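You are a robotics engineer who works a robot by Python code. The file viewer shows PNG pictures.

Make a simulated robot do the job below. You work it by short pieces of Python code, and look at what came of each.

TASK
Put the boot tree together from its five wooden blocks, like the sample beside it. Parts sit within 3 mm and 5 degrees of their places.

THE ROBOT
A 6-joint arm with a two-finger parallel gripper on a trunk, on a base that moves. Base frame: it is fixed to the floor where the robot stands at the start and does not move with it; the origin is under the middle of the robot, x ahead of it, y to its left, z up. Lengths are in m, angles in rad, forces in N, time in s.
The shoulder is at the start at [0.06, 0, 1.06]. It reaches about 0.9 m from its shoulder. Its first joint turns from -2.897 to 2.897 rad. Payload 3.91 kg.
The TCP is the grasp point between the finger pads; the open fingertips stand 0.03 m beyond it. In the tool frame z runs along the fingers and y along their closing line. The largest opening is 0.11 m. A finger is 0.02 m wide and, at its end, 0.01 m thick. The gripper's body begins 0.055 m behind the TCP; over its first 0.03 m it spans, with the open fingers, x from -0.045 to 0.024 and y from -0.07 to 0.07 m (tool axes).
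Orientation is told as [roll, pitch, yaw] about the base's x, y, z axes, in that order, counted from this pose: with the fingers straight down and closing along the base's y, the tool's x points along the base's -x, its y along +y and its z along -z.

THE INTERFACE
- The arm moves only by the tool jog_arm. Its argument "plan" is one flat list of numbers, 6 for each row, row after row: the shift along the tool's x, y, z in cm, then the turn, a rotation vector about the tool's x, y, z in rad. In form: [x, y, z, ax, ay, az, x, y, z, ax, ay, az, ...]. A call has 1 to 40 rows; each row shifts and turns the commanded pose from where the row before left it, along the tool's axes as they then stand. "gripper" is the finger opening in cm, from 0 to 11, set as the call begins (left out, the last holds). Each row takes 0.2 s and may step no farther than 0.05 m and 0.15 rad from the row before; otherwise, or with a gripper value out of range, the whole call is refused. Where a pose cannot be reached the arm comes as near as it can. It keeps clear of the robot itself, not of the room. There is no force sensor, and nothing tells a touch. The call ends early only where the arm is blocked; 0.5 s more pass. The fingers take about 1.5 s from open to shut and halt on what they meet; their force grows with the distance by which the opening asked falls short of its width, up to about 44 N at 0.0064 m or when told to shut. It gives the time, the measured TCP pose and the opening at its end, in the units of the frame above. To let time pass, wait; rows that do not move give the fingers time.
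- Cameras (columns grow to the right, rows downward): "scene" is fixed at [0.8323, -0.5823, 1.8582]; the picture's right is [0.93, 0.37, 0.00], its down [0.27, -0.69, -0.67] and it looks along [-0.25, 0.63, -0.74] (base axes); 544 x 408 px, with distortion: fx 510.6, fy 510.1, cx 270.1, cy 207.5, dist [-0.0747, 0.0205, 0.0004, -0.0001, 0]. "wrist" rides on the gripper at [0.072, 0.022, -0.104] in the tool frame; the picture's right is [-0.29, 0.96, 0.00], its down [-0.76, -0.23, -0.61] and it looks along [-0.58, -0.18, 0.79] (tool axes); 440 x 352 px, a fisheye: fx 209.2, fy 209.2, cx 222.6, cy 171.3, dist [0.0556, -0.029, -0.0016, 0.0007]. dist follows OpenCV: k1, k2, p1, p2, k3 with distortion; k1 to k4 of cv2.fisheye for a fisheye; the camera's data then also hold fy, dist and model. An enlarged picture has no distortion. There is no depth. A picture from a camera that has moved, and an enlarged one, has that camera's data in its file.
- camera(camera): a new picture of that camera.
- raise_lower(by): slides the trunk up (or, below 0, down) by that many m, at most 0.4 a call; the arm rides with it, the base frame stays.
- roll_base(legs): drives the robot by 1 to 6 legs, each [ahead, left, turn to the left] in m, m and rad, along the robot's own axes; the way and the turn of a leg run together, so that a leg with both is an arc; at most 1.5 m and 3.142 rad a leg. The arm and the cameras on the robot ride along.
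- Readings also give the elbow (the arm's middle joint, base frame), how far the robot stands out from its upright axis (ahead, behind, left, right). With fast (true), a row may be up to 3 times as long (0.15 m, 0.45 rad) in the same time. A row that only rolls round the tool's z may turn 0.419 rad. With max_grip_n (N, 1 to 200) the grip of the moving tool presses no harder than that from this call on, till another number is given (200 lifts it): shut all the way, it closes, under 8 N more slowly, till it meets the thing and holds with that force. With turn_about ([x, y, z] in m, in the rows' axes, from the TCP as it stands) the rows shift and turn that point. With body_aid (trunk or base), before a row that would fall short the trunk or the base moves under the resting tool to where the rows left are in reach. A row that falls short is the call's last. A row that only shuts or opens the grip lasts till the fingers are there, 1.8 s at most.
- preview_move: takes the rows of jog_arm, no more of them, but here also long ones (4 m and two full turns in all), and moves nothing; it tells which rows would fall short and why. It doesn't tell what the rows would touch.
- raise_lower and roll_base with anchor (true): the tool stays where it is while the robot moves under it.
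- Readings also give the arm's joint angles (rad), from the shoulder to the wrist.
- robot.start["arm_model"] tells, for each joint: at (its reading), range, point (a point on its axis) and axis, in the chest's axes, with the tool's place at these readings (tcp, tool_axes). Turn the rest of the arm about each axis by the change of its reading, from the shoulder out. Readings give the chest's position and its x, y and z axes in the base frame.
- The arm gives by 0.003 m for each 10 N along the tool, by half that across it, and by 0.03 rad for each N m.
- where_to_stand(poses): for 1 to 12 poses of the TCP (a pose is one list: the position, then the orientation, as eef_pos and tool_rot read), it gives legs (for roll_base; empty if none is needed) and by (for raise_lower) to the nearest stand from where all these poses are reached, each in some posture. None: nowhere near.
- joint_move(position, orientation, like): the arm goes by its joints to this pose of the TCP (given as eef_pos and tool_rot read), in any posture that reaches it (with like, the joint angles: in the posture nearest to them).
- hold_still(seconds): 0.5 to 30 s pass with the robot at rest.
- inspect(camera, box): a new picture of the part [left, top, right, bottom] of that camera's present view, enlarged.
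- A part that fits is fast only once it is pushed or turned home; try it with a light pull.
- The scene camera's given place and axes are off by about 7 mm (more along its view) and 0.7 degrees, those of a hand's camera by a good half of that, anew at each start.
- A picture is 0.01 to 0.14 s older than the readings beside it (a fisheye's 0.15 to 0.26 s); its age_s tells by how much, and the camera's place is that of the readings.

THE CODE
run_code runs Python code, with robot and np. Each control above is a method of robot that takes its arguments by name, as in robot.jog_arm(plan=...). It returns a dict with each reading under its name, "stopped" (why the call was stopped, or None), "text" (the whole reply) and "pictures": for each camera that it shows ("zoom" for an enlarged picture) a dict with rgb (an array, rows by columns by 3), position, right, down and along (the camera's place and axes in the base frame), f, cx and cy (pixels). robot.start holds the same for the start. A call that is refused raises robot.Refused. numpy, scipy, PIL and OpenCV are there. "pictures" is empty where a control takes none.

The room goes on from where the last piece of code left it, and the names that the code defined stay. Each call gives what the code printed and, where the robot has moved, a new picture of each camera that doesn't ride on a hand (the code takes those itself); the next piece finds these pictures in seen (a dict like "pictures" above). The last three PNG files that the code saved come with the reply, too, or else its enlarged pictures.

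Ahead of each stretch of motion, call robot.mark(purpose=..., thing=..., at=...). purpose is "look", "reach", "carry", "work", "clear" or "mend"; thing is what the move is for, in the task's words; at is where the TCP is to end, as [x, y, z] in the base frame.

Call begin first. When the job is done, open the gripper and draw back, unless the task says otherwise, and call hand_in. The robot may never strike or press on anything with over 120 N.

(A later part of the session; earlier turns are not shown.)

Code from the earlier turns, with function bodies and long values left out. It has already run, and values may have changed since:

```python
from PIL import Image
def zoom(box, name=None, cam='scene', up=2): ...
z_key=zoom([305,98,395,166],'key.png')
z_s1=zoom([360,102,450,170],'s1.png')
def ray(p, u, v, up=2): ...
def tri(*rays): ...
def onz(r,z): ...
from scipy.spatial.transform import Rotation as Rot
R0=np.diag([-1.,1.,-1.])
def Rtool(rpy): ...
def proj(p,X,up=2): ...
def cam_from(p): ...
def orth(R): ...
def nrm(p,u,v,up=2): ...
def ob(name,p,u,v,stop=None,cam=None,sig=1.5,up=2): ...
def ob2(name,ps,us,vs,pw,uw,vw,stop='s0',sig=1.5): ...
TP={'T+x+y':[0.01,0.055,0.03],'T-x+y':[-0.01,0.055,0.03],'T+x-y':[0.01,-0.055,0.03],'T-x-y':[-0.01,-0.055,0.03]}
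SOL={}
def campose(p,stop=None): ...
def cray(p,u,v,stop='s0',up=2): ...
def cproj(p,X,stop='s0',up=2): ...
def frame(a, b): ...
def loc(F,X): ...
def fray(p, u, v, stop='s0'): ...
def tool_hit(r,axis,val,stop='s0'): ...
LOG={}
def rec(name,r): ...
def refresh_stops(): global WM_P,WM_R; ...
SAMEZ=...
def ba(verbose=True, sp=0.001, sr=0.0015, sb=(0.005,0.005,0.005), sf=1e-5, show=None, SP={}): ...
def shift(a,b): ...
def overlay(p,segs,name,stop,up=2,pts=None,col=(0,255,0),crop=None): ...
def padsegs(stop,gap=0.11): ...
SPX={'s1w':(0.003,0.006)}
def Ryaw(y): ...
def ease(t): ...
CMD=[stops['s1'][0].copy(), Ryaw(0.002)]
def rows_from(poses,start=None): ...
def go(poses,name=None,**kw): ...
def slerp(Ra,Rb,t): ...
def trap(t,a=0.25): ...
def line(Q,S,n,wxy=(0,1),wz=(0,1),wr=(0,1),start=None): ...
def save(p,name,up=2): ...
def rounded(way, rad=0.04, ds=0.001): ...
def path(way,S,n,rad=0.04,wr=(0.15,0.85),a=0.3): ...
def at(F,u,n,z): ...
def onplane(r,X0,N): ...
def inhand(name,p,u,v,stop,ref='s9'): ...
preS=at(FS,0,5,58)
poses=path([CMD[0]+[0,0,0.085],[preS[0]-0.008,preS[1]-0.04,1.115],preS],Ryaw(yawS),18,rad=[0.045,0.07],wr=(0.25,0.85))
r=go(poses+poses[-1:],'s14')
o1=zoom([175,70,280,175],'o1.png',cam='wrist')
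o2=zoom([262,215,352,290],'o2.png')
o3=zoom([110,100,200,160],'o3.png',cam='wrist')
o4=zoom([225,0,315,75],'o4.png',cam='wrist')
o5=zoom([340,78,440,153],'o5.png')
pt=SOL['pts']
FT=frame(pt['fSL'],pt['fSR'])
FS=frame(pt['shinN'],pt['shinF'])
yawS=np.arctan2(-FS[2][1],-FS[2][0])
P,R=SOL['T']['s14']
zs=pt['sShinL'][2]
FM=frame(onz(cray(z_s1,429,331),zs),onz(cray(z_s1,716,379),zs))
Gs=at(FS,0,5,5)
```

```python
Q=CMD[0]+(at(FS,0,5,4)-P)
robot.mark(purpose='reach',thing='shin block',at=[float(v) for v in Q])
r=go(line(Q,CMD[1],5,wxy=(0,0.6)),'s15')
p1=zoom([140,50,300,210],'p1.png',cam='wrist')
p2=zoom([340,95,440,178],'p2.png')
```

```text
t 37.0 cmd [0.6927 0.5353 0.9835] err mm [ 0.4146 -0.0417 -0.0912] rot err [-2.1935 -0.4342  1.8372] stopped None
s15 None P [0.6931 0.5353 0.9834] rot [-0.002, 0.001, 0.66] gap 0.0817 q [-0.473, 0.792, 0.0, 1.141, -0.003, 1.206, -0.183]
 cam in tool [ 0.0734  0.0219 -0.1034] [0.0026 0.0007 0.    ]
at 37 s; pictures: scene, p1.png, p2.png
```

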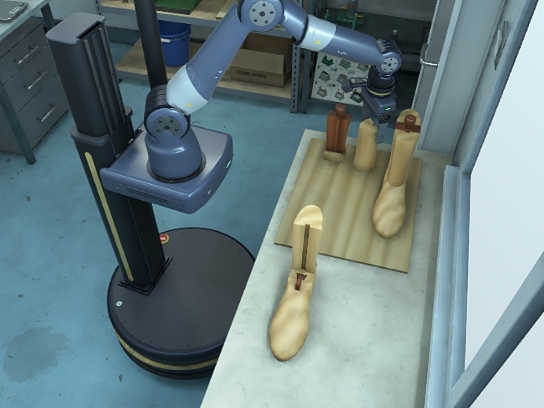

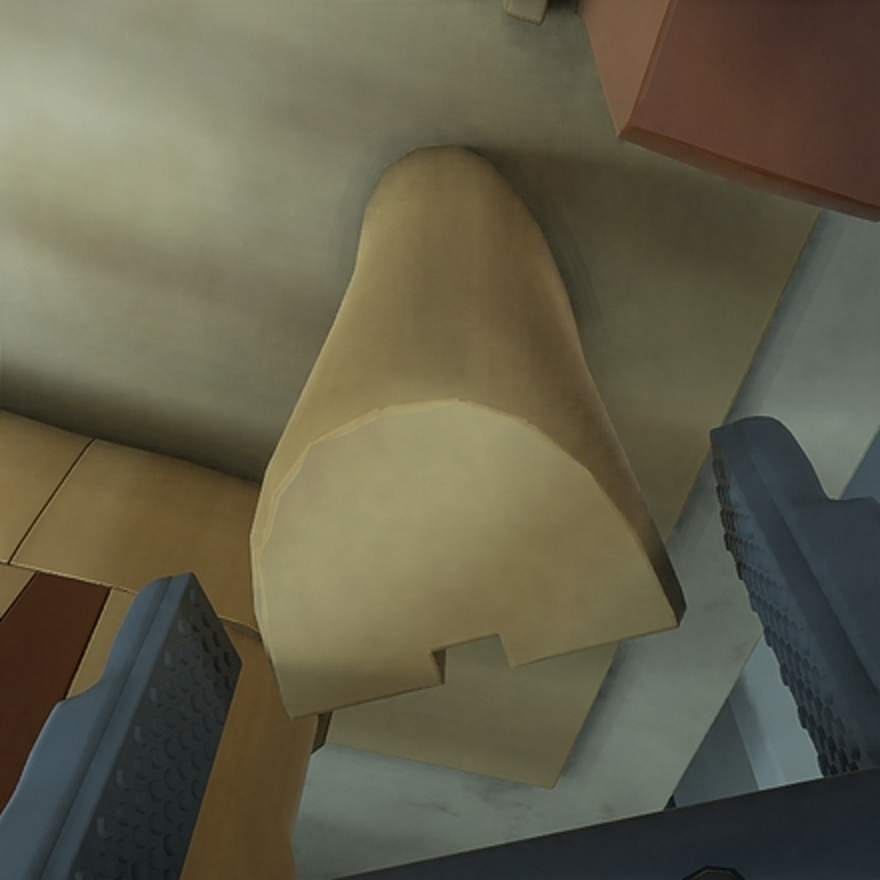

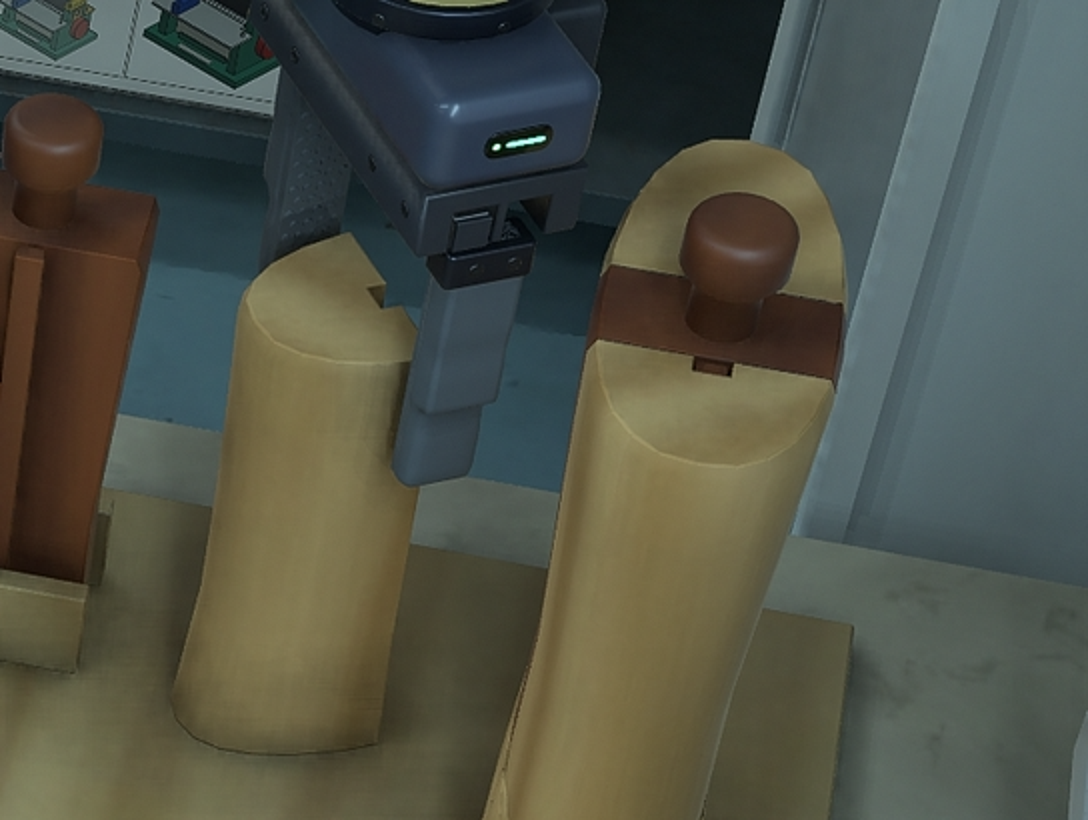

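```python
for n,u,v in [('shinN',291,718),('shinF',678,627),('shinG1',511,667),('shinG2',497,633),('shinG4',444,683),('keyFR',626,126)]: ob(n,p1,u,v,'s15',sig=2)
ob('boardFR',p1,554,789,'s15',sig=2); ob('boardFR',p2,852,626,sig=2); ob('boardFR',z_s1,740,679,sig=2); SAMEZ[4]+=['boardFR']
p3=zoom([185,65,265,145],'p3.png',cam='wrist')
r=go([(CMD[0],CMD[1])],'s16',gripper=0)
q1=zoom([140,50,300,210],'q1.png',cam='wrist')
q3=zoom([185,65,265,145],'q3.png',cam='wrist')
```

```text
t 38.1 cmd [0.6927 0.5353 0.9835] err mm [-0.1854 -1.0417  1.3088] rot err [-2.9835 -1.0481  2.8377] stopped None
s16 None P [0.6925 0.5343 0.9848] rot [-0.003, 0.001, 0.661] gap 0.0612 q [-0.471, 0.791, 0.0, 1.141, -0.002, 1.208, -0.185]
 cam in tool [ 0.0717  0.0214 -0.1026] [-0.0005 -0.      0.0007]
at 38 s; pictures: scene, p3.png, q1.png, q3.png
```

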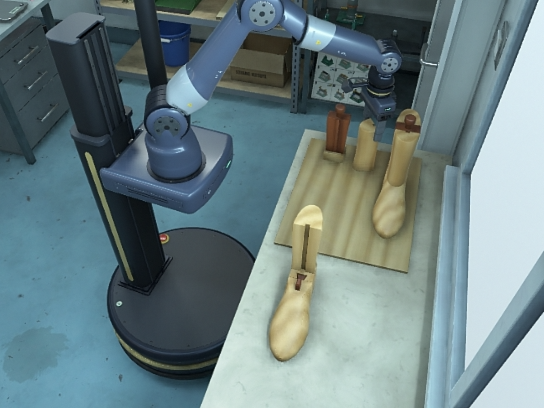

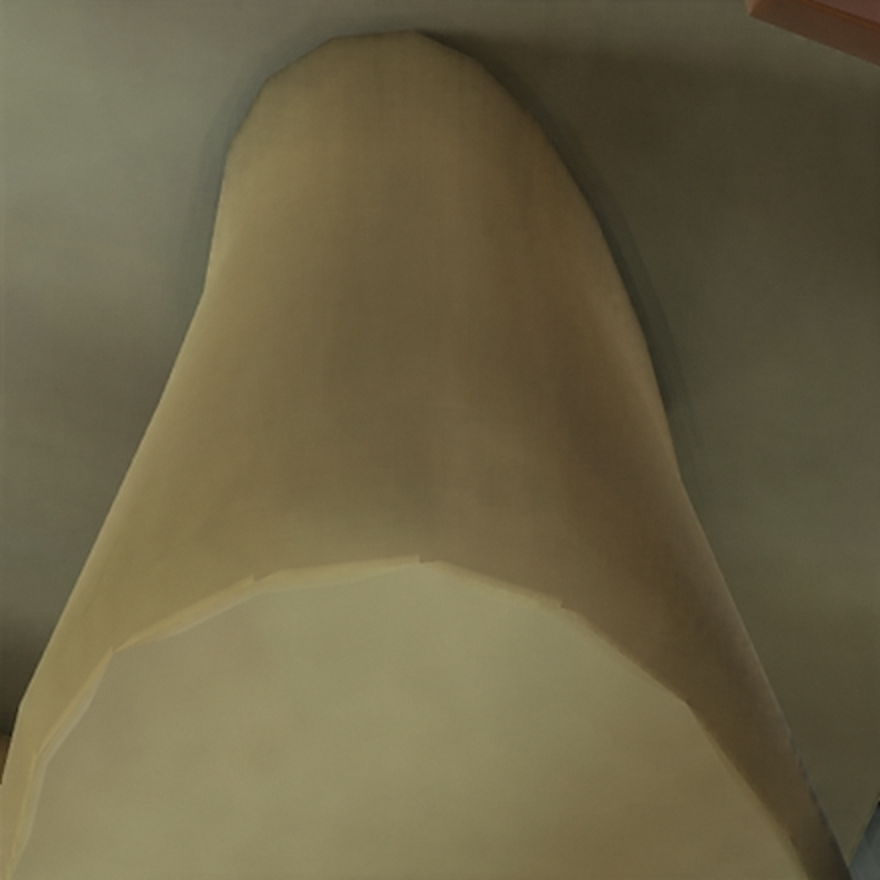

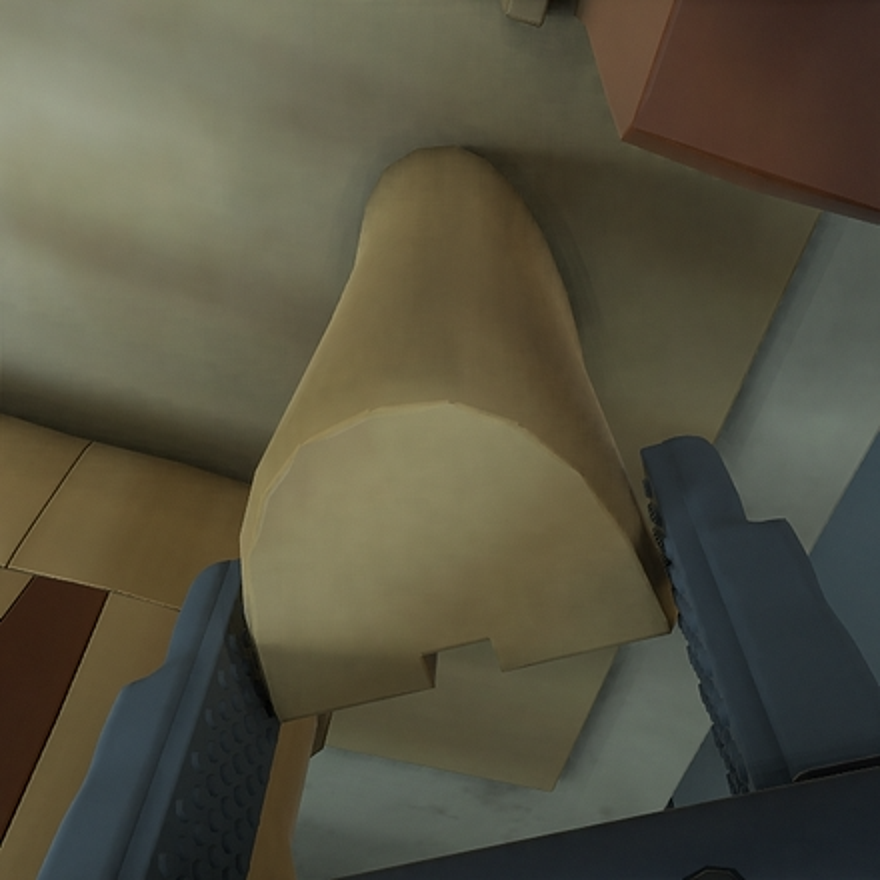

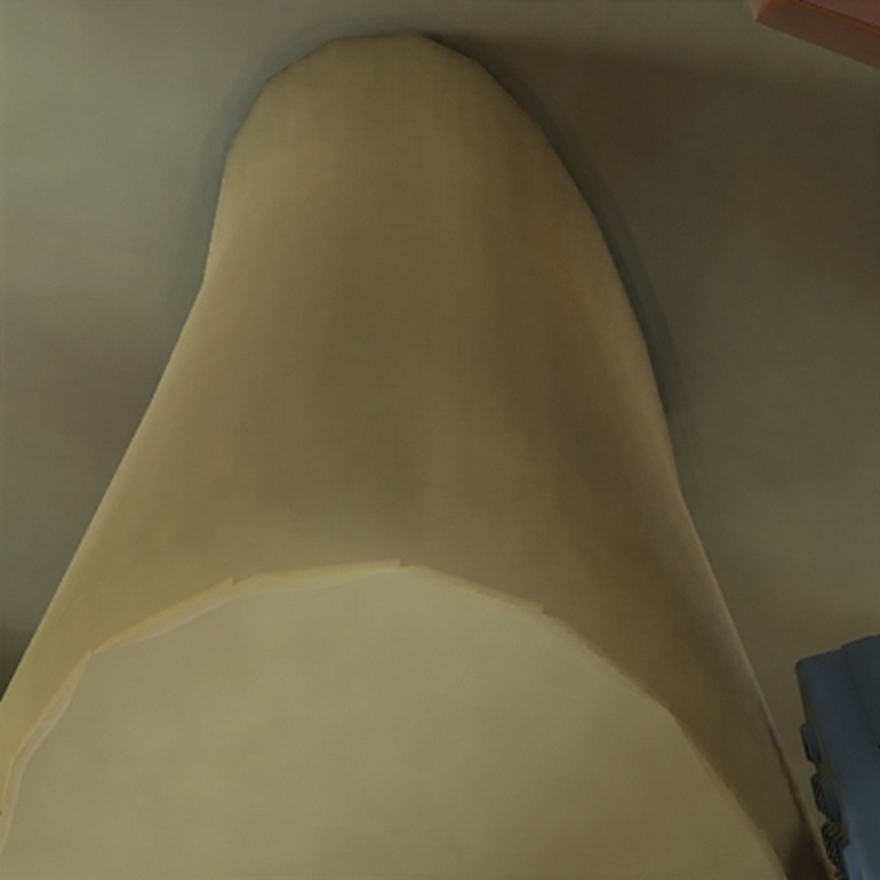

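```python
ba(SP=SPX,show=['shinN','shinF'])
pt=SOL['pts']; FT=frame(pt['fSL'],pt['fSR']); yawT=np.arctan2(FT[1][1],FT[1][0])+np.pi/2
FS=frame(pt['shinN'],pt['shinF'])
SHB=[loc(FS,onz(cray(p3,u,v,'s15'),FS[0][2]-0.15)) for u,v in [(227,157),(266,80),(335,37),(415,30),(481,62),(544,128)]]
print(np.array(SHB)); print('tcp',loc(FS,SOL['T']['s15'][0]))
print('shin bottom N corner',loc(FS,onz(cray(p2,377,742),FS[0][2]-0.15)))
H=at(FT,0,-6.2,32+154+1)
poses=path([CMD[0]+[0,0,0.105],at(FT,-92,110,199),at(FT,-92,-25,197),H],Ryaw(yawT),23,rad=[0.06,0.15,0.065],wr=(0.15,0.6),a=0.25)
for Q,S in poses: print(Q,loc(FT,Q),Rot.from_matrix(S@R0).as_euler('xyz')[2])
print(robot.preview_move(plan=rows_from(poses))['text'])
```

```text
cost 68.5876241429478 scene [ 0.001  -0.0065 -0.0115 -0.0004 -0.0004 -0.0003] 
wrist [ 0.0053  0.002  -0.0036  0.0034  0.001   0.0013] sd [0.0003 0.0002 0.001  0.0011 0.0013 0.0014] 
g [-0.0002  0.001   0.0001] base [ 0.0003 -0.0009  0.001 ] f [0. 0.] [0. 0.]
s0 [ 0.0116 -0.0367 -0.0974 -0.1533 -0.389   0.1205]
s1 [ 0.3231 -0.199  -0.39   -0.0614 -0.0544 -0.0095]
s1w [-1.7929 -7.199   0.2    -0.4569 -0.5432 -0.2079]
s2 [ 0.1651 -0.0378 -0.8772 -0.9371  0.648  -0.2276]
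s3 [-0.3543  0.6419  0.7314 -0.569  -0.2857 -0.019 ]
s4 [-0.  0. -0.  0.  0.  0.]
s5 [ 0.1801 -0.3109  0.3082  0.229  -0.2429 -0.1678]
s6 [ 0.  0. -0. -0. -0. -0.]
s7 [ 0. -0.  0. -0.  0.  0.]
s8 [ 0.233  -0.274  -0.3693 -0.3988 -1.0889 -0.4925]
s9 [ 0.4322 -0.2254  0.4531 -0.0651  0.3899  0.0519]
s10 [-0.  0. -0.  0.  0. -0.]
s11 [-0.5703  0.9759 -0.9684  0.3809  0.3661  0.3096]
s12 [ 0.4605 -0.3601  0.7862 -0.1997  0.1635  0.4017]
s13 [ 0.  0. -0.  0. -0. -0.]
s14 [-0.545   1.4535 -0.5832  0.1969  0.1417  0.2975]
s15 [-0.1918 -0.5884  1.354  -0.3397 -0.1985 -0.8553]
s16 [-0.  0. -0.  0. -0.  0.]
shinF [0.6784 0.5619 0.9783] [0.5454 0.6815 1.1027]
shinN [0.7142 0.5158 0.9782] [0.5325 0.6137 1.1008]
  big ('boardNL', 'wrist', 's0') [1.2267 1.843 ]
  big ('T-x+y', 'wrist', 's0') [-0.0176 -2.1606]
  big ('h2GBL', 'scene', None) [-2.2302 -0.0243]
  big ('U+x+y', 'scene', 's3') [-0.6436 -1.9225]
[[ -16.1642   37.3958 -150.    ]
 [  -8.9663   43.8372 -150.    ]
 [   0.1239   45.7374 -150.    ]
 [   9.1378   43.7442 -150.    ]
 [  15.4836   38.3668 -150.    ]
 [  20.675    29.4917 -150.    ]]
tcp [-1.2676  5.987   6.1866]
shin bottom N corner [ -25.9159   -7.9935 -150.    ]
[0.6927 0.5353 0.987 ] [ 81.1824 484.8768  97.5453] 0.6581638072007941
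[0.6927 0.5353 0.9974] [ 81.1824 484.8768 108.0025] 0.6581638072007941
[0.6927 0.5353 1.0149] [ 81.1824 484.8768 125.4311] 0.6581638072007941
[0.6925 0.5348 1.0392] [ 80.9535 484.3811 149.8126] 0.6657400449740271
[0.6891 0.5252 1.0685] [ 76.6704 475.11   179.0801] 0.7183354146394455
[0.6784 0.4948 1.087 ] [ 63.1595 445.8638 197.6152] 0.8210216125576432
[0.6651 0.4571 1.0885] [ 46.3835 409.5498 199.0476] 0.9505964105480947
[0.6517 0.4193 1.0885] [ 29.5722 373.1594 199.0418] 1.0802064286521613
[0.6384 0.3815 1.0885] [ 12.7608 336.769  199.036 ] 1.209816446756228
[0.625  0.3437 1.0885] [ -4.0505 300.3785 199.0302] 1.339426464860295
[0.6117 0.3059 1.0885] [-20.8619 263.9881 199.0245] 1.4690364829643614
[0.5985 0.268  1.0884] [-37.5477 227.5404 199.0138] 1.5831144309641094
[0.5863 0.2299 1.0884] [-53.2763 190.6711 198.9666] 1.648232507692723
[0.5755 0.1913 1.0883] [-67.5906 153.2318 198.8661] 1.6642615727336119
[0.5669 0.1521 1.0881] [-79.8456 115.0732 198.6896] 1.6642615727336119
[0.5615 0.1124 1.0878] [-88.8541  76.0343 198.397 ] 1.6642615727336119
[0.5622 0.0724 1.0873] [-91.9339  36.1386 197.8984] 1.6642615727336119
[0.5759 0.0375 1.0856] [-81.5806   0.1247 196.2081] 1.6642615727336119
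[0.6039 0.0261 1.0824] [-54.6923 -13.8455 192.9971] 1.6642615727336119
[0.6278 0.0298 1.0798] [-30.5699 -12.4128 190.3233] 1.6642615727336119
[0.6444 0.0348 1.0779] [-13.5838  -8.9758 188.4765] 1.6642615727336119
[0.6544 0.0378 1.0768] [ -3.396   -6.894  187.3691] 1.6642615727336119
[0.6577 0.0388 1.0764] [ -0.   -6.2 187. ] 1.6642615727336119
every row is in reach
at 38 s; pictures: scene
```

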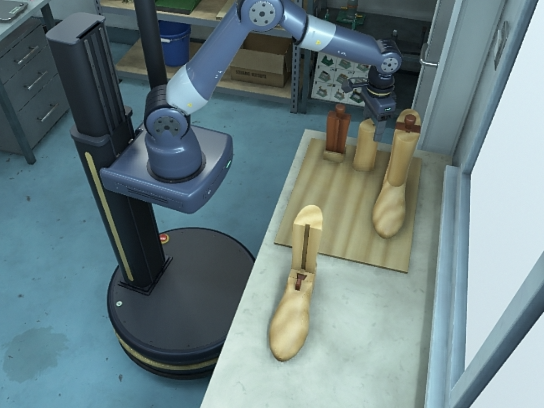

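```python
H=at(FT,0,-7.2,188)
poses=path([CMD[0]+[0,0,0.105],at(FT,-92,110,199),at(FT,-92,-25,197),H],Ryaw(yawT),24,rad=[0.06,0.15,0.065],wr=(0.15,0.6),a=0.28)
robot.mark(purpose='carry',thing='shin block',at=[float(v) for v in H])
r=go(poses+[poses[-1]],'s17')
r1=zoom([140,50,300,210],'r1.png',cam='wrist')
r2=zoom([255,200,365,320],'r2.png')
Image.fromarray(LOG['s17']['w']['rgb']).resize((880,704),Image.BICUBIC).save('w.png')
```

```text
t 43.9 cmd [0.6578 0.0378 1.0774] err mm [-0.4824  1.0641 -0.1317] rot err [ 1.0893 -0.9019  0.7379] stopped None
s17 None P [0.6573 0.0389 1.0773] rot [-0.001, -0.001, 1.665] gap 0.0612 q [0.511, 0.616, 0.0, 1.141, 0.002, 1.384, -2.173]
 cam in tool [ 0.0734  0.0216 -0.1041] [-0.0012 -0.0007  0.0002]
at 44 s; pictures: scene, r1.png, r2.png, w.png
```

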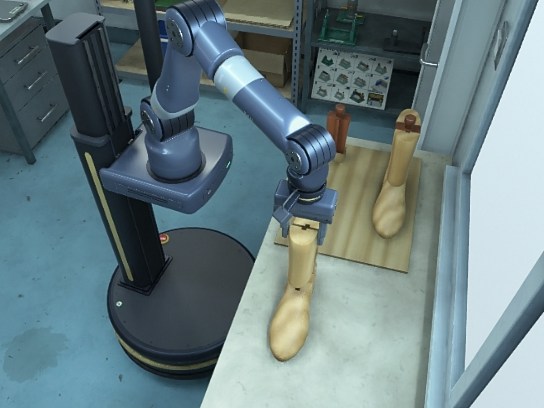

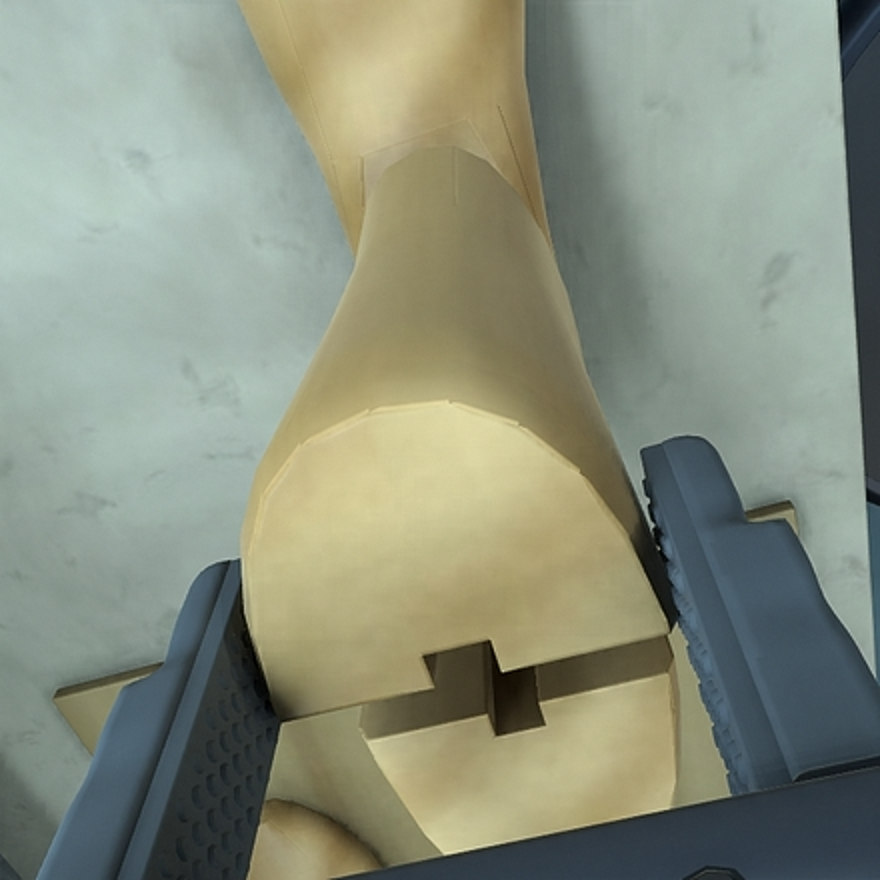

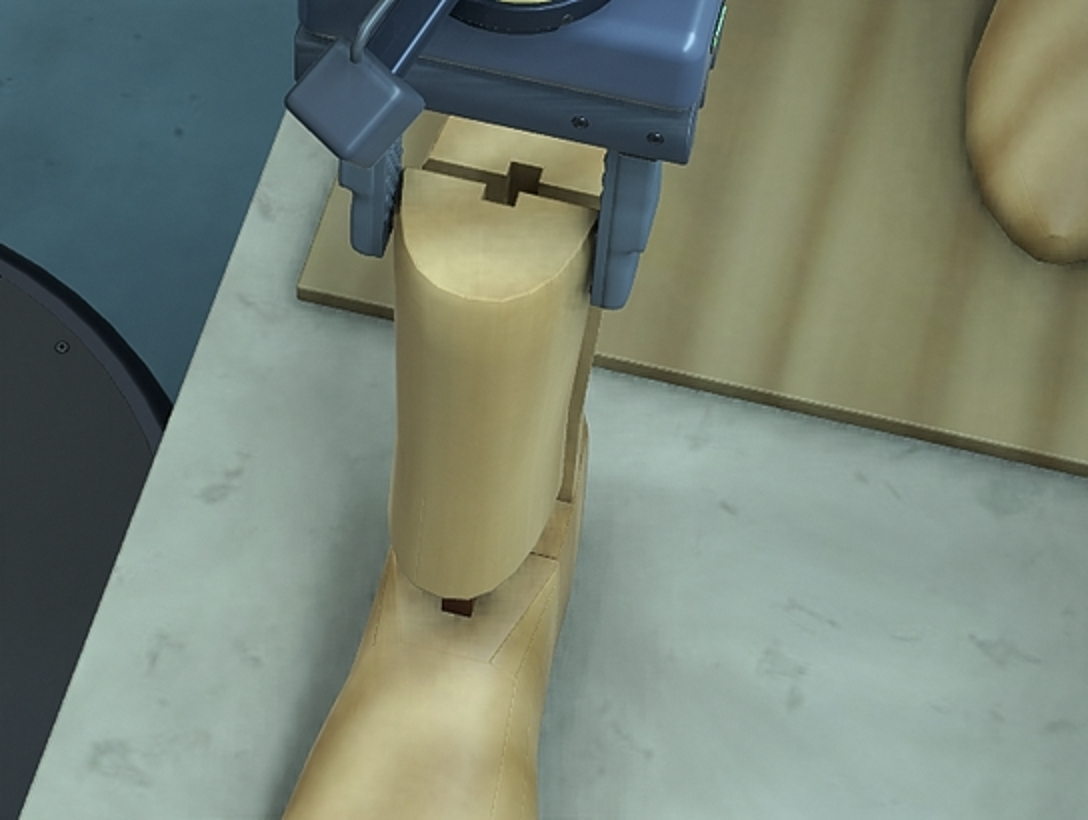

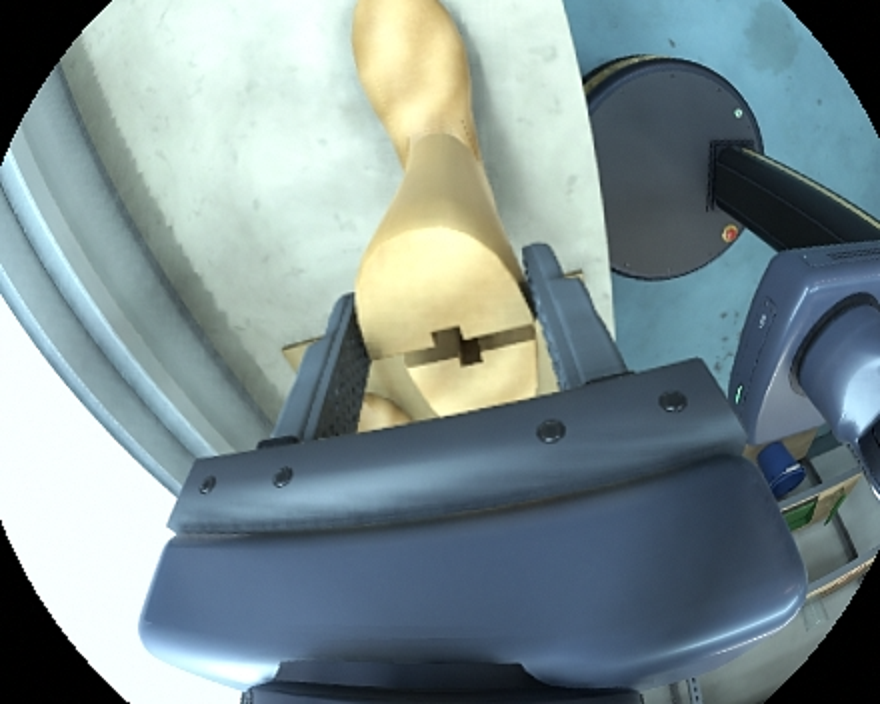

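```python
r3=zoom([180,50,253,123],'r3.png',cam='wrist')
r4=zoom([265,255,335,308],'r4.png')
r5=zoom([180,135,275,210],'r5.png',cam='wrist')
r6=zoom([270,205,340,258])
```

```text
at 44 s; pictures: r3.png, r4.png, r5.png
```

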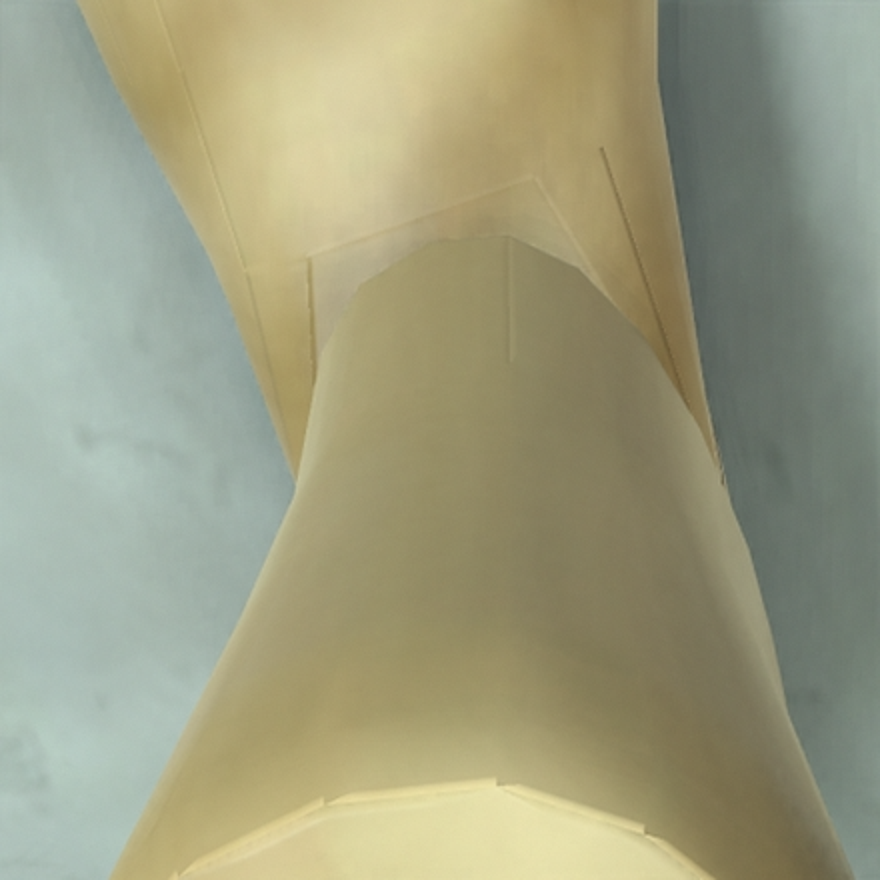

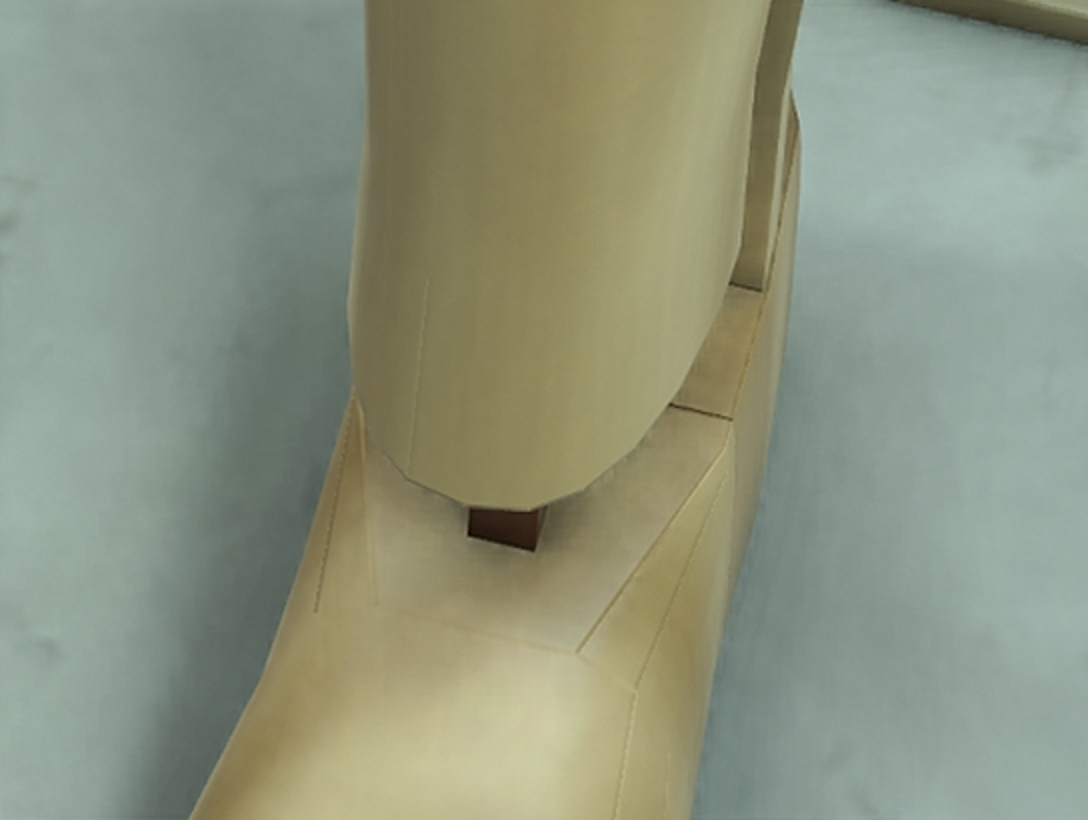

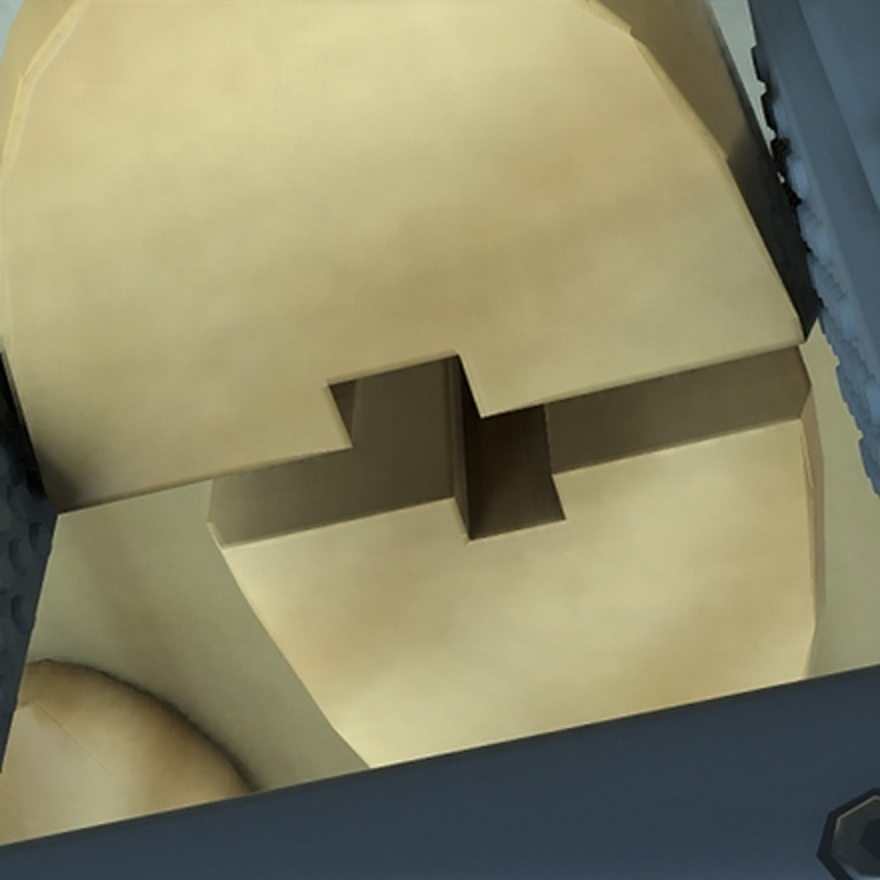

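```python
save(r6,'r6.png')
```

```text
at 44 s; pictures: r6.png
```

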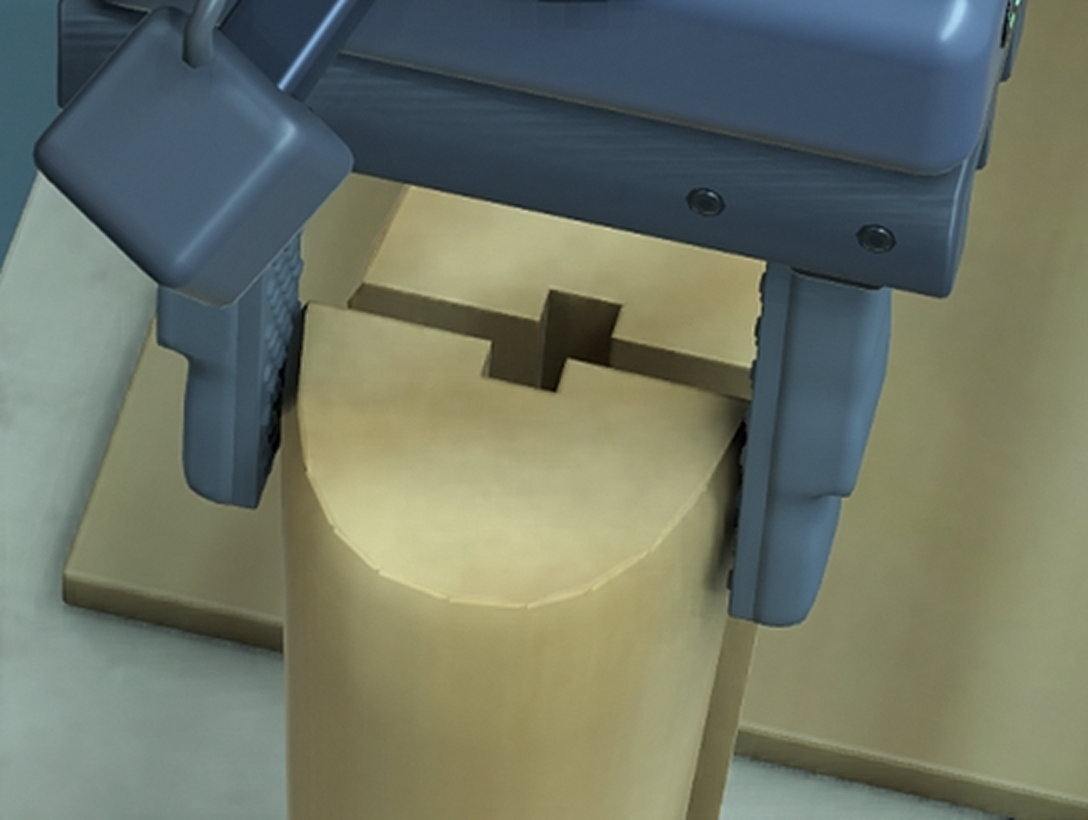

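```python
for n,u,v in [('cpR',223,548),('cpL',801,417),('cpGR',453,497),('cpGL',552,475),('cpGBR',469,542),('cpGBL',566,519),('s17R',59,514),('s17L',803,342),('s17GL',482,418),('s17GR',351,448),('s17GBL',458,353),('s17GBR',327,384)]: ob(n,r5,u,v,'s17',sig=2)
for n,u,v in [('cpL',364,284),('cpGBL',551,289),('cpGBR',623,303),('cpGL',540,322),('cpGR',611,337),('s17L',308,302),('s17GL',492,339),('s17GR',568,357),('s17GBR',557,393),('s17GBL',483,377)]: ob(n,r6,u,v,sig=2)
ob('cpL',o2,395,92); ob('cpR',o2,696,158)
for n,u,v in [('flL',534,175),('flR',309,257),('crL',601,147),('s17b1',510,236),('s17b2',437,239),('s17b3',358,287)]: ob(n,r3,u,v,'s17',sig=2)
for n,u,v in [('flL',377,604),('flR',578,653),('crL',315,613),('s17b1',408,478),('s17b2',467,506),('s17b3',530,511)]: ob(n,r4,u,v,sig=2)
ob('boardNL',r1,794,509,'s17',sig=2); ob('boardNR',r1,53,697,'s17',sig=2)
SAMEZ[3]+=['flL','flR']; SAMEZ.append(['cpR','cpL','cpGR','cpGL','cpGBR','cpGBL'])
ba(SP=SPX,show=[])
pt=SOL['pts']; FT=frame(pt['fSL'],pt['fSR'])
for n in pt:
    if n[:2] in('cp','s1','fl'): print(n,loc(FT,pt[n]))
P,R=SOL['T']['s17']; print('tcp',loc(FT,P),Rot.from_matrix(R@R0).as_euler('xyz'), P,CMD[0])
zt_=loc(FT,P)[2]-6.2
print('top z',zt_)
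for n,(u,v) in dict(R=(59,514),L=(803,342),GL=(482,418),GR=(351,448)).items(): print(n,loc(FT,onz(cray(r5,u,v,'s17'),FT[0][2]+zt_/1000)))
for n,(u,v) in dict(b1=(510,236),b2=(437,239),b3=(358,287)).items(): print(n,loc(FT,onz(cray(r3,u,v,'s17'),FT[0][2]+zt_/1000-0.15)))
for n,(u,v) in dict(b1=(408,478),b2=(467,506),b3=(530,511)).items(): print('sc',n,loc(FT,onz(cray(r4,u,v),FT[0][2]+zt_/1000-0.15)))
for n,(u,v) in dict(TL=(468,536),TR=(535,552)).items(): print('tenon',n,loc(FT,onz(cray(r4,u,v),FT[0][2])))
```

```text
cost 84.06658134811465 scene [ 0.0005 -0.0065 -0.0114 -0.0004 -0.0007 -0.0006] 
wrist [ 0.0053  0.0019 -0.0036  0.0034  0.0012  0.0012] sd [0.0003 0.0002 0.001  0.001  0.0012 0.0014] 
g [-0.0002  0.001   0.0001] base [ 0.0002 -0.0008  0.0007] f [0. 0.] [0. 0.]
s0 [ 0.0092 -0.0322  0.0124 -0.1397 -0.5909  0.0955]
s1 [ 0.2896 -0.1633 -0.3263 -0.0514 -0.0524 -0.0052]
s1w [-1.8196 -7.1325  0.3406 -0.5991 -0.6986 -0.5689]
s2 [ 0.1888 -0.0381 -0.7506 -0.8888  0.6665 -0.4903]
s3 [-0.3279  0.6497  0.8146 -0.5426 -0.2993 -0.0411]
s4 [ 0. -0.  0. -0. -0. -0.]
s5 [ 0.1216 -0.2979  0.3873  0.2046 -0.3096 -0.3423]
s6 [ 0. -0.  0.  0. -0. -0.]
s7 [-0. -0.  0. -0.  0.  0.]
s8 [ 0.2188 -0.2503 -0.2388 -0.4502 -1.145  -0.7918]
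s9 [ 0.4393 -0.2034  0.5399 -0.0558  0.3794  0.0415]
s10 [-0.  0. -0.  0. -0. -0.]
s11 [-0.6179  1.0216 -0.9327  0.3712  0.331   0.2638]
s12 [ 0.4148 -0.3171  0.8238 -0.2019  0.1297  0.3555]
s13 [-0.  0. -0.  0. -0. -0.]
s14 [-0.5031  1.4784 -0.4929  0.2003  0.1371  0.2758]
s15 [-0.1677 -0.5692  1.4705 -0.3098 -0.2502 -0.8807]
s16 [-0. -0.  0. -0. -0.  0.]
s17 [ 0.0915 -0.2107 -0.9221 -0.3668  0.1639  1.0812]
  big ('boardNL', 'wrist', 's0') [1.1511 1.9196]
  big ('T-x+y', 'wrist', 's0') [-0.0134 -2.1443]
  big ('h2GBL', 'scene', None) [-2.2418 -0.0009]
  big ('U+x+y', 'scene', 's3') [-0.6647 -1.9069]
  big ('s17b2', 'scene', None) [-3.4279  0.2995]
cpGBL [ -4.6963  36.7566 150.5149]
cpGBR [  5.2984  36.9242 150.5331]
cpGL [ -4.7391  30.8173 150.5164]
cpGR [  5.1969  30.7402 150.5452]
cpL [-29.1421  30.66   150.5048]
cpR [ 29.4895  30.6168 150.452 ]
flL [-13.9538 -44.9686   0.0777]
flR [ 15.5729 -44.6014   0.0265]
s17GBL [ -5.0279  -7.0199 181.7103]
s17GBR [  4.8193  -7.5406 182.3604]
s17GL [ -5.2805  -1.362  182.5579]
s17GR [  4.8491  -1.5825 182.6893]
s17L [-29.1448  -3.1103 184.7004]
s17b1 [-10.7354 -44.5642  33.2873]
s17b2 [ -2.5874 -46.3913  32.2229]
s17b3 [  7.0256 -44.5113  32.4464]
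tcp [ -0.0961  -7.0173 186.8918] [-0.0002 -0.001   1.666 ] [0.6576 0.038  1.0764] [0.6578 0.0378 1.0774]
top z 180.69175701796902
R [ 29.3134  -0.5011 180.6918]
L [-29.3184  -0.0957 180.6918]
GL [ -5.0016  -0.1    180.6918]
GR [  5.3378  -0.1958 180.6918]
b1 [-10.6681 -44.1844  30.6918]
b2 [ -2.7866 -46.2535  30.6918]
b3 [  7.2561 -44.2356  30.6918]
sc b1 [-10.9848 -42.8227  30.6918]
sc b2 [ -1.8858 -45.0337  30.6918]
sc b3 [  6.7845 -43.3887  30.6918]
tenon TL [ -4.3854 -30.0044   0.    ]
tenon TR [  5.5461 -29.9614   0.    ]
at 44 s; pictures: none, as the robot has not moved
```

```python
Q=CMD[0]+FT[2]*0.0003+FT[1]*0.0003+np.array([0,0,-0.021])
S=Rot.from_rotvec(-FT[1]*0.003-FT[2]*0.011+np.array([0,0,0.009])).as_matrix()@CMD[1]
robot.mark(purpose='carry',thing='shin block',at=[float(v) for v in Q+[0,0,-0.012]])
r=go(line(Q,S,6,wxy=(0,0.35),wr=(0,0.35)),'s18')
t3=zoom([180,50,253,123],'t3.png',cam='wrist')
t4=zoom([265,255,335,308],'t4.png')
t5=zoom([180,135,275,210],'t5.png',cam='wrist')
```

```text
t 45.5 cmd [0.6581 0.0382 1.0564] err mm [-1.0531  0.7373 -1.1317] rot err [ 0.3589 -2.9922  1.7642] stopped None
s18 None P [0.657  0.0389 1.0553] rot [-0.014, 0.003, 1.675] gap 0.0612 q [0.511, 0.628, 0.0, 1.19, 0.005, 1.312, -2.182]
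 cam in tool [ 0.0732  0.023  -0.104 ] [-0.0032  0.0004  0.0013]
at 45 s; pictures: scene, t3.png, t4.png, t5.png
```

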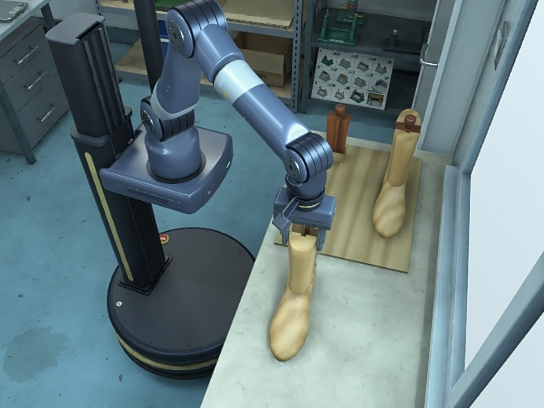

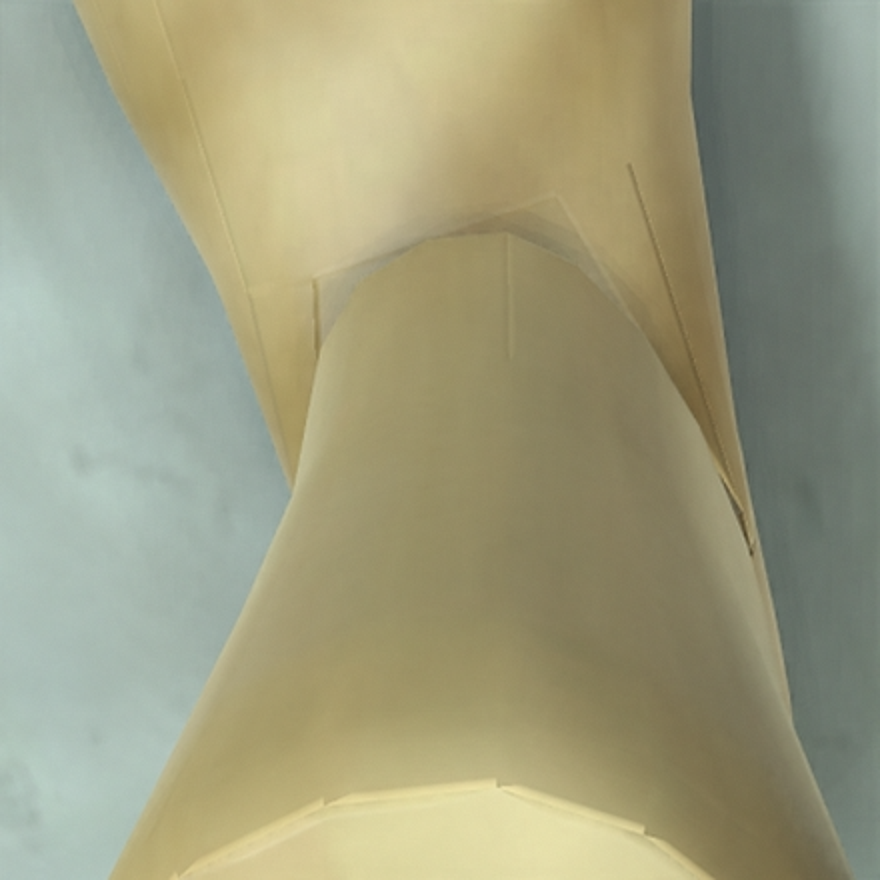

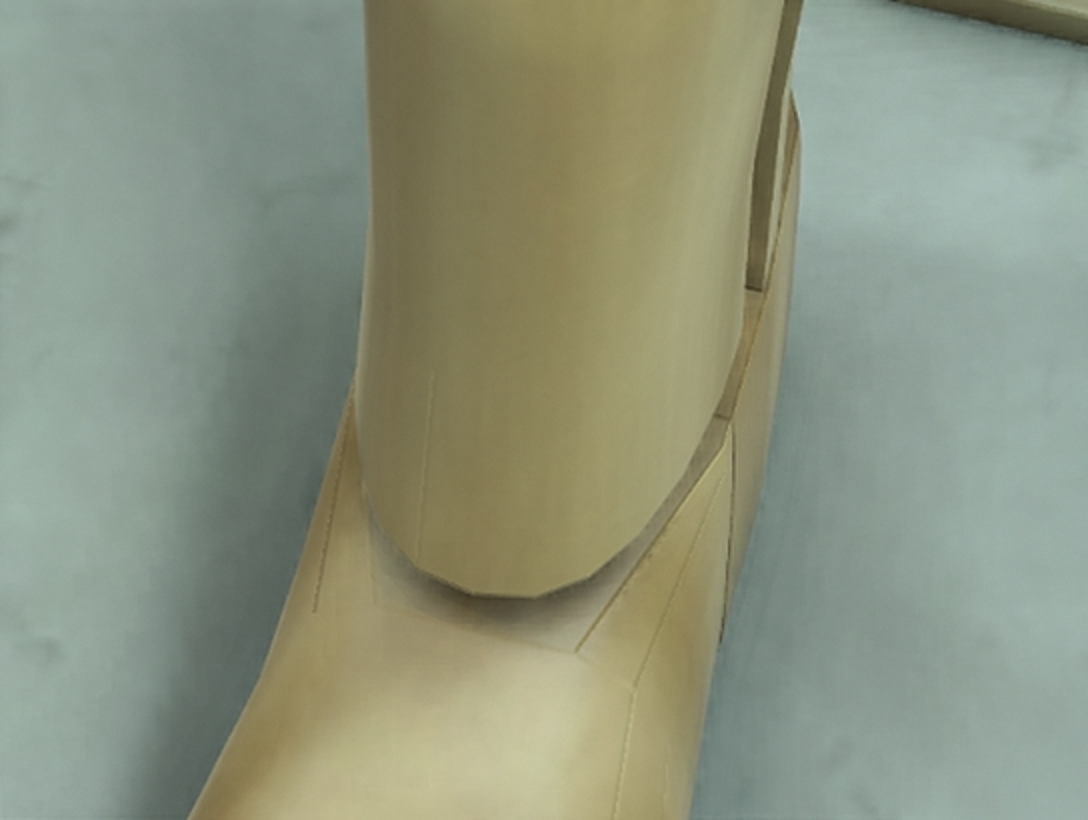

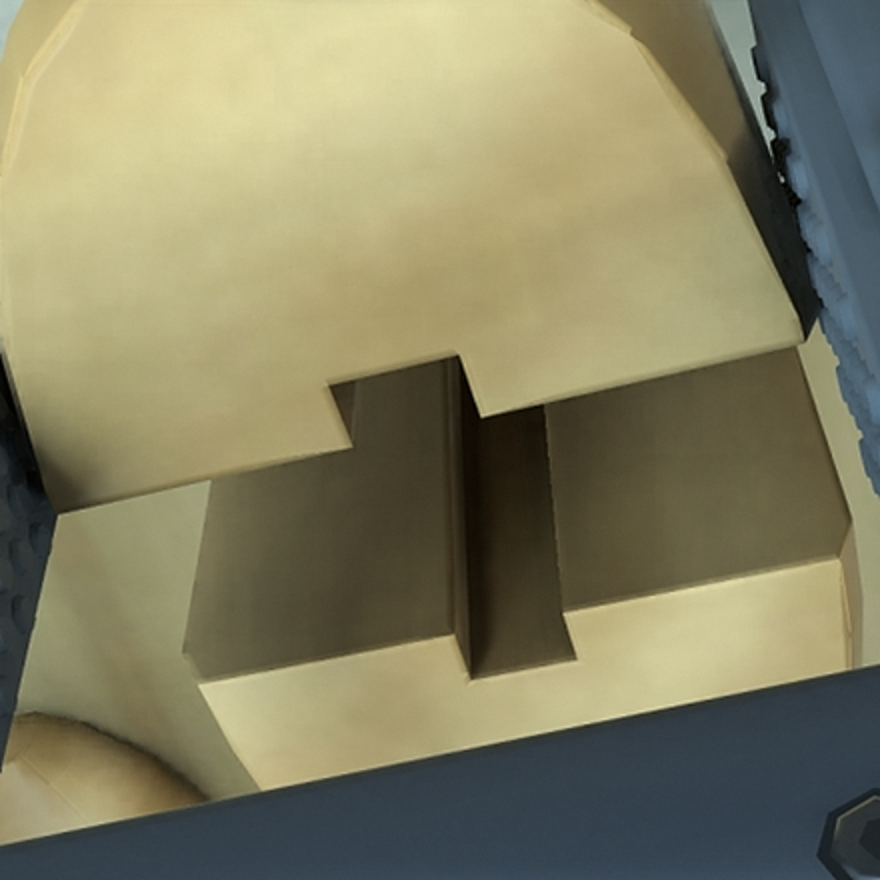

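```python
Q=CMD[0]+np.array([0,0,-0.012])
r=go(line(Q,CMD[1],3),'s19')
u3=zoom([180,50,253,123],'u3.png',cam='wrist')
u4=zoom([265,255,335,308],'u4.png')
u5=zoom([170,125,290,215],'u5.png',cam='wrist')
```

```text
t 46.2 cmd [0.6581 0.0382 1.0444] err mm [-1.3531  1.3373  0.4683] rot err [-1.6305 -3.1985  1.7672] stopped None
s19 None P [0.6567 0.0395 1.0449] rot [-0.014, 0.005, 1.675] gap 0.0612 q [0.51, 0.637, 0.0, 1.21, 0.003, 1.283, -2.182]
 cam in tool [ 0.0727  0.021  -0.1031] [-0.0023  0.0001  0.0013]
at 46 s; pictures: scene, u3.png, u4.png, u5.png
```

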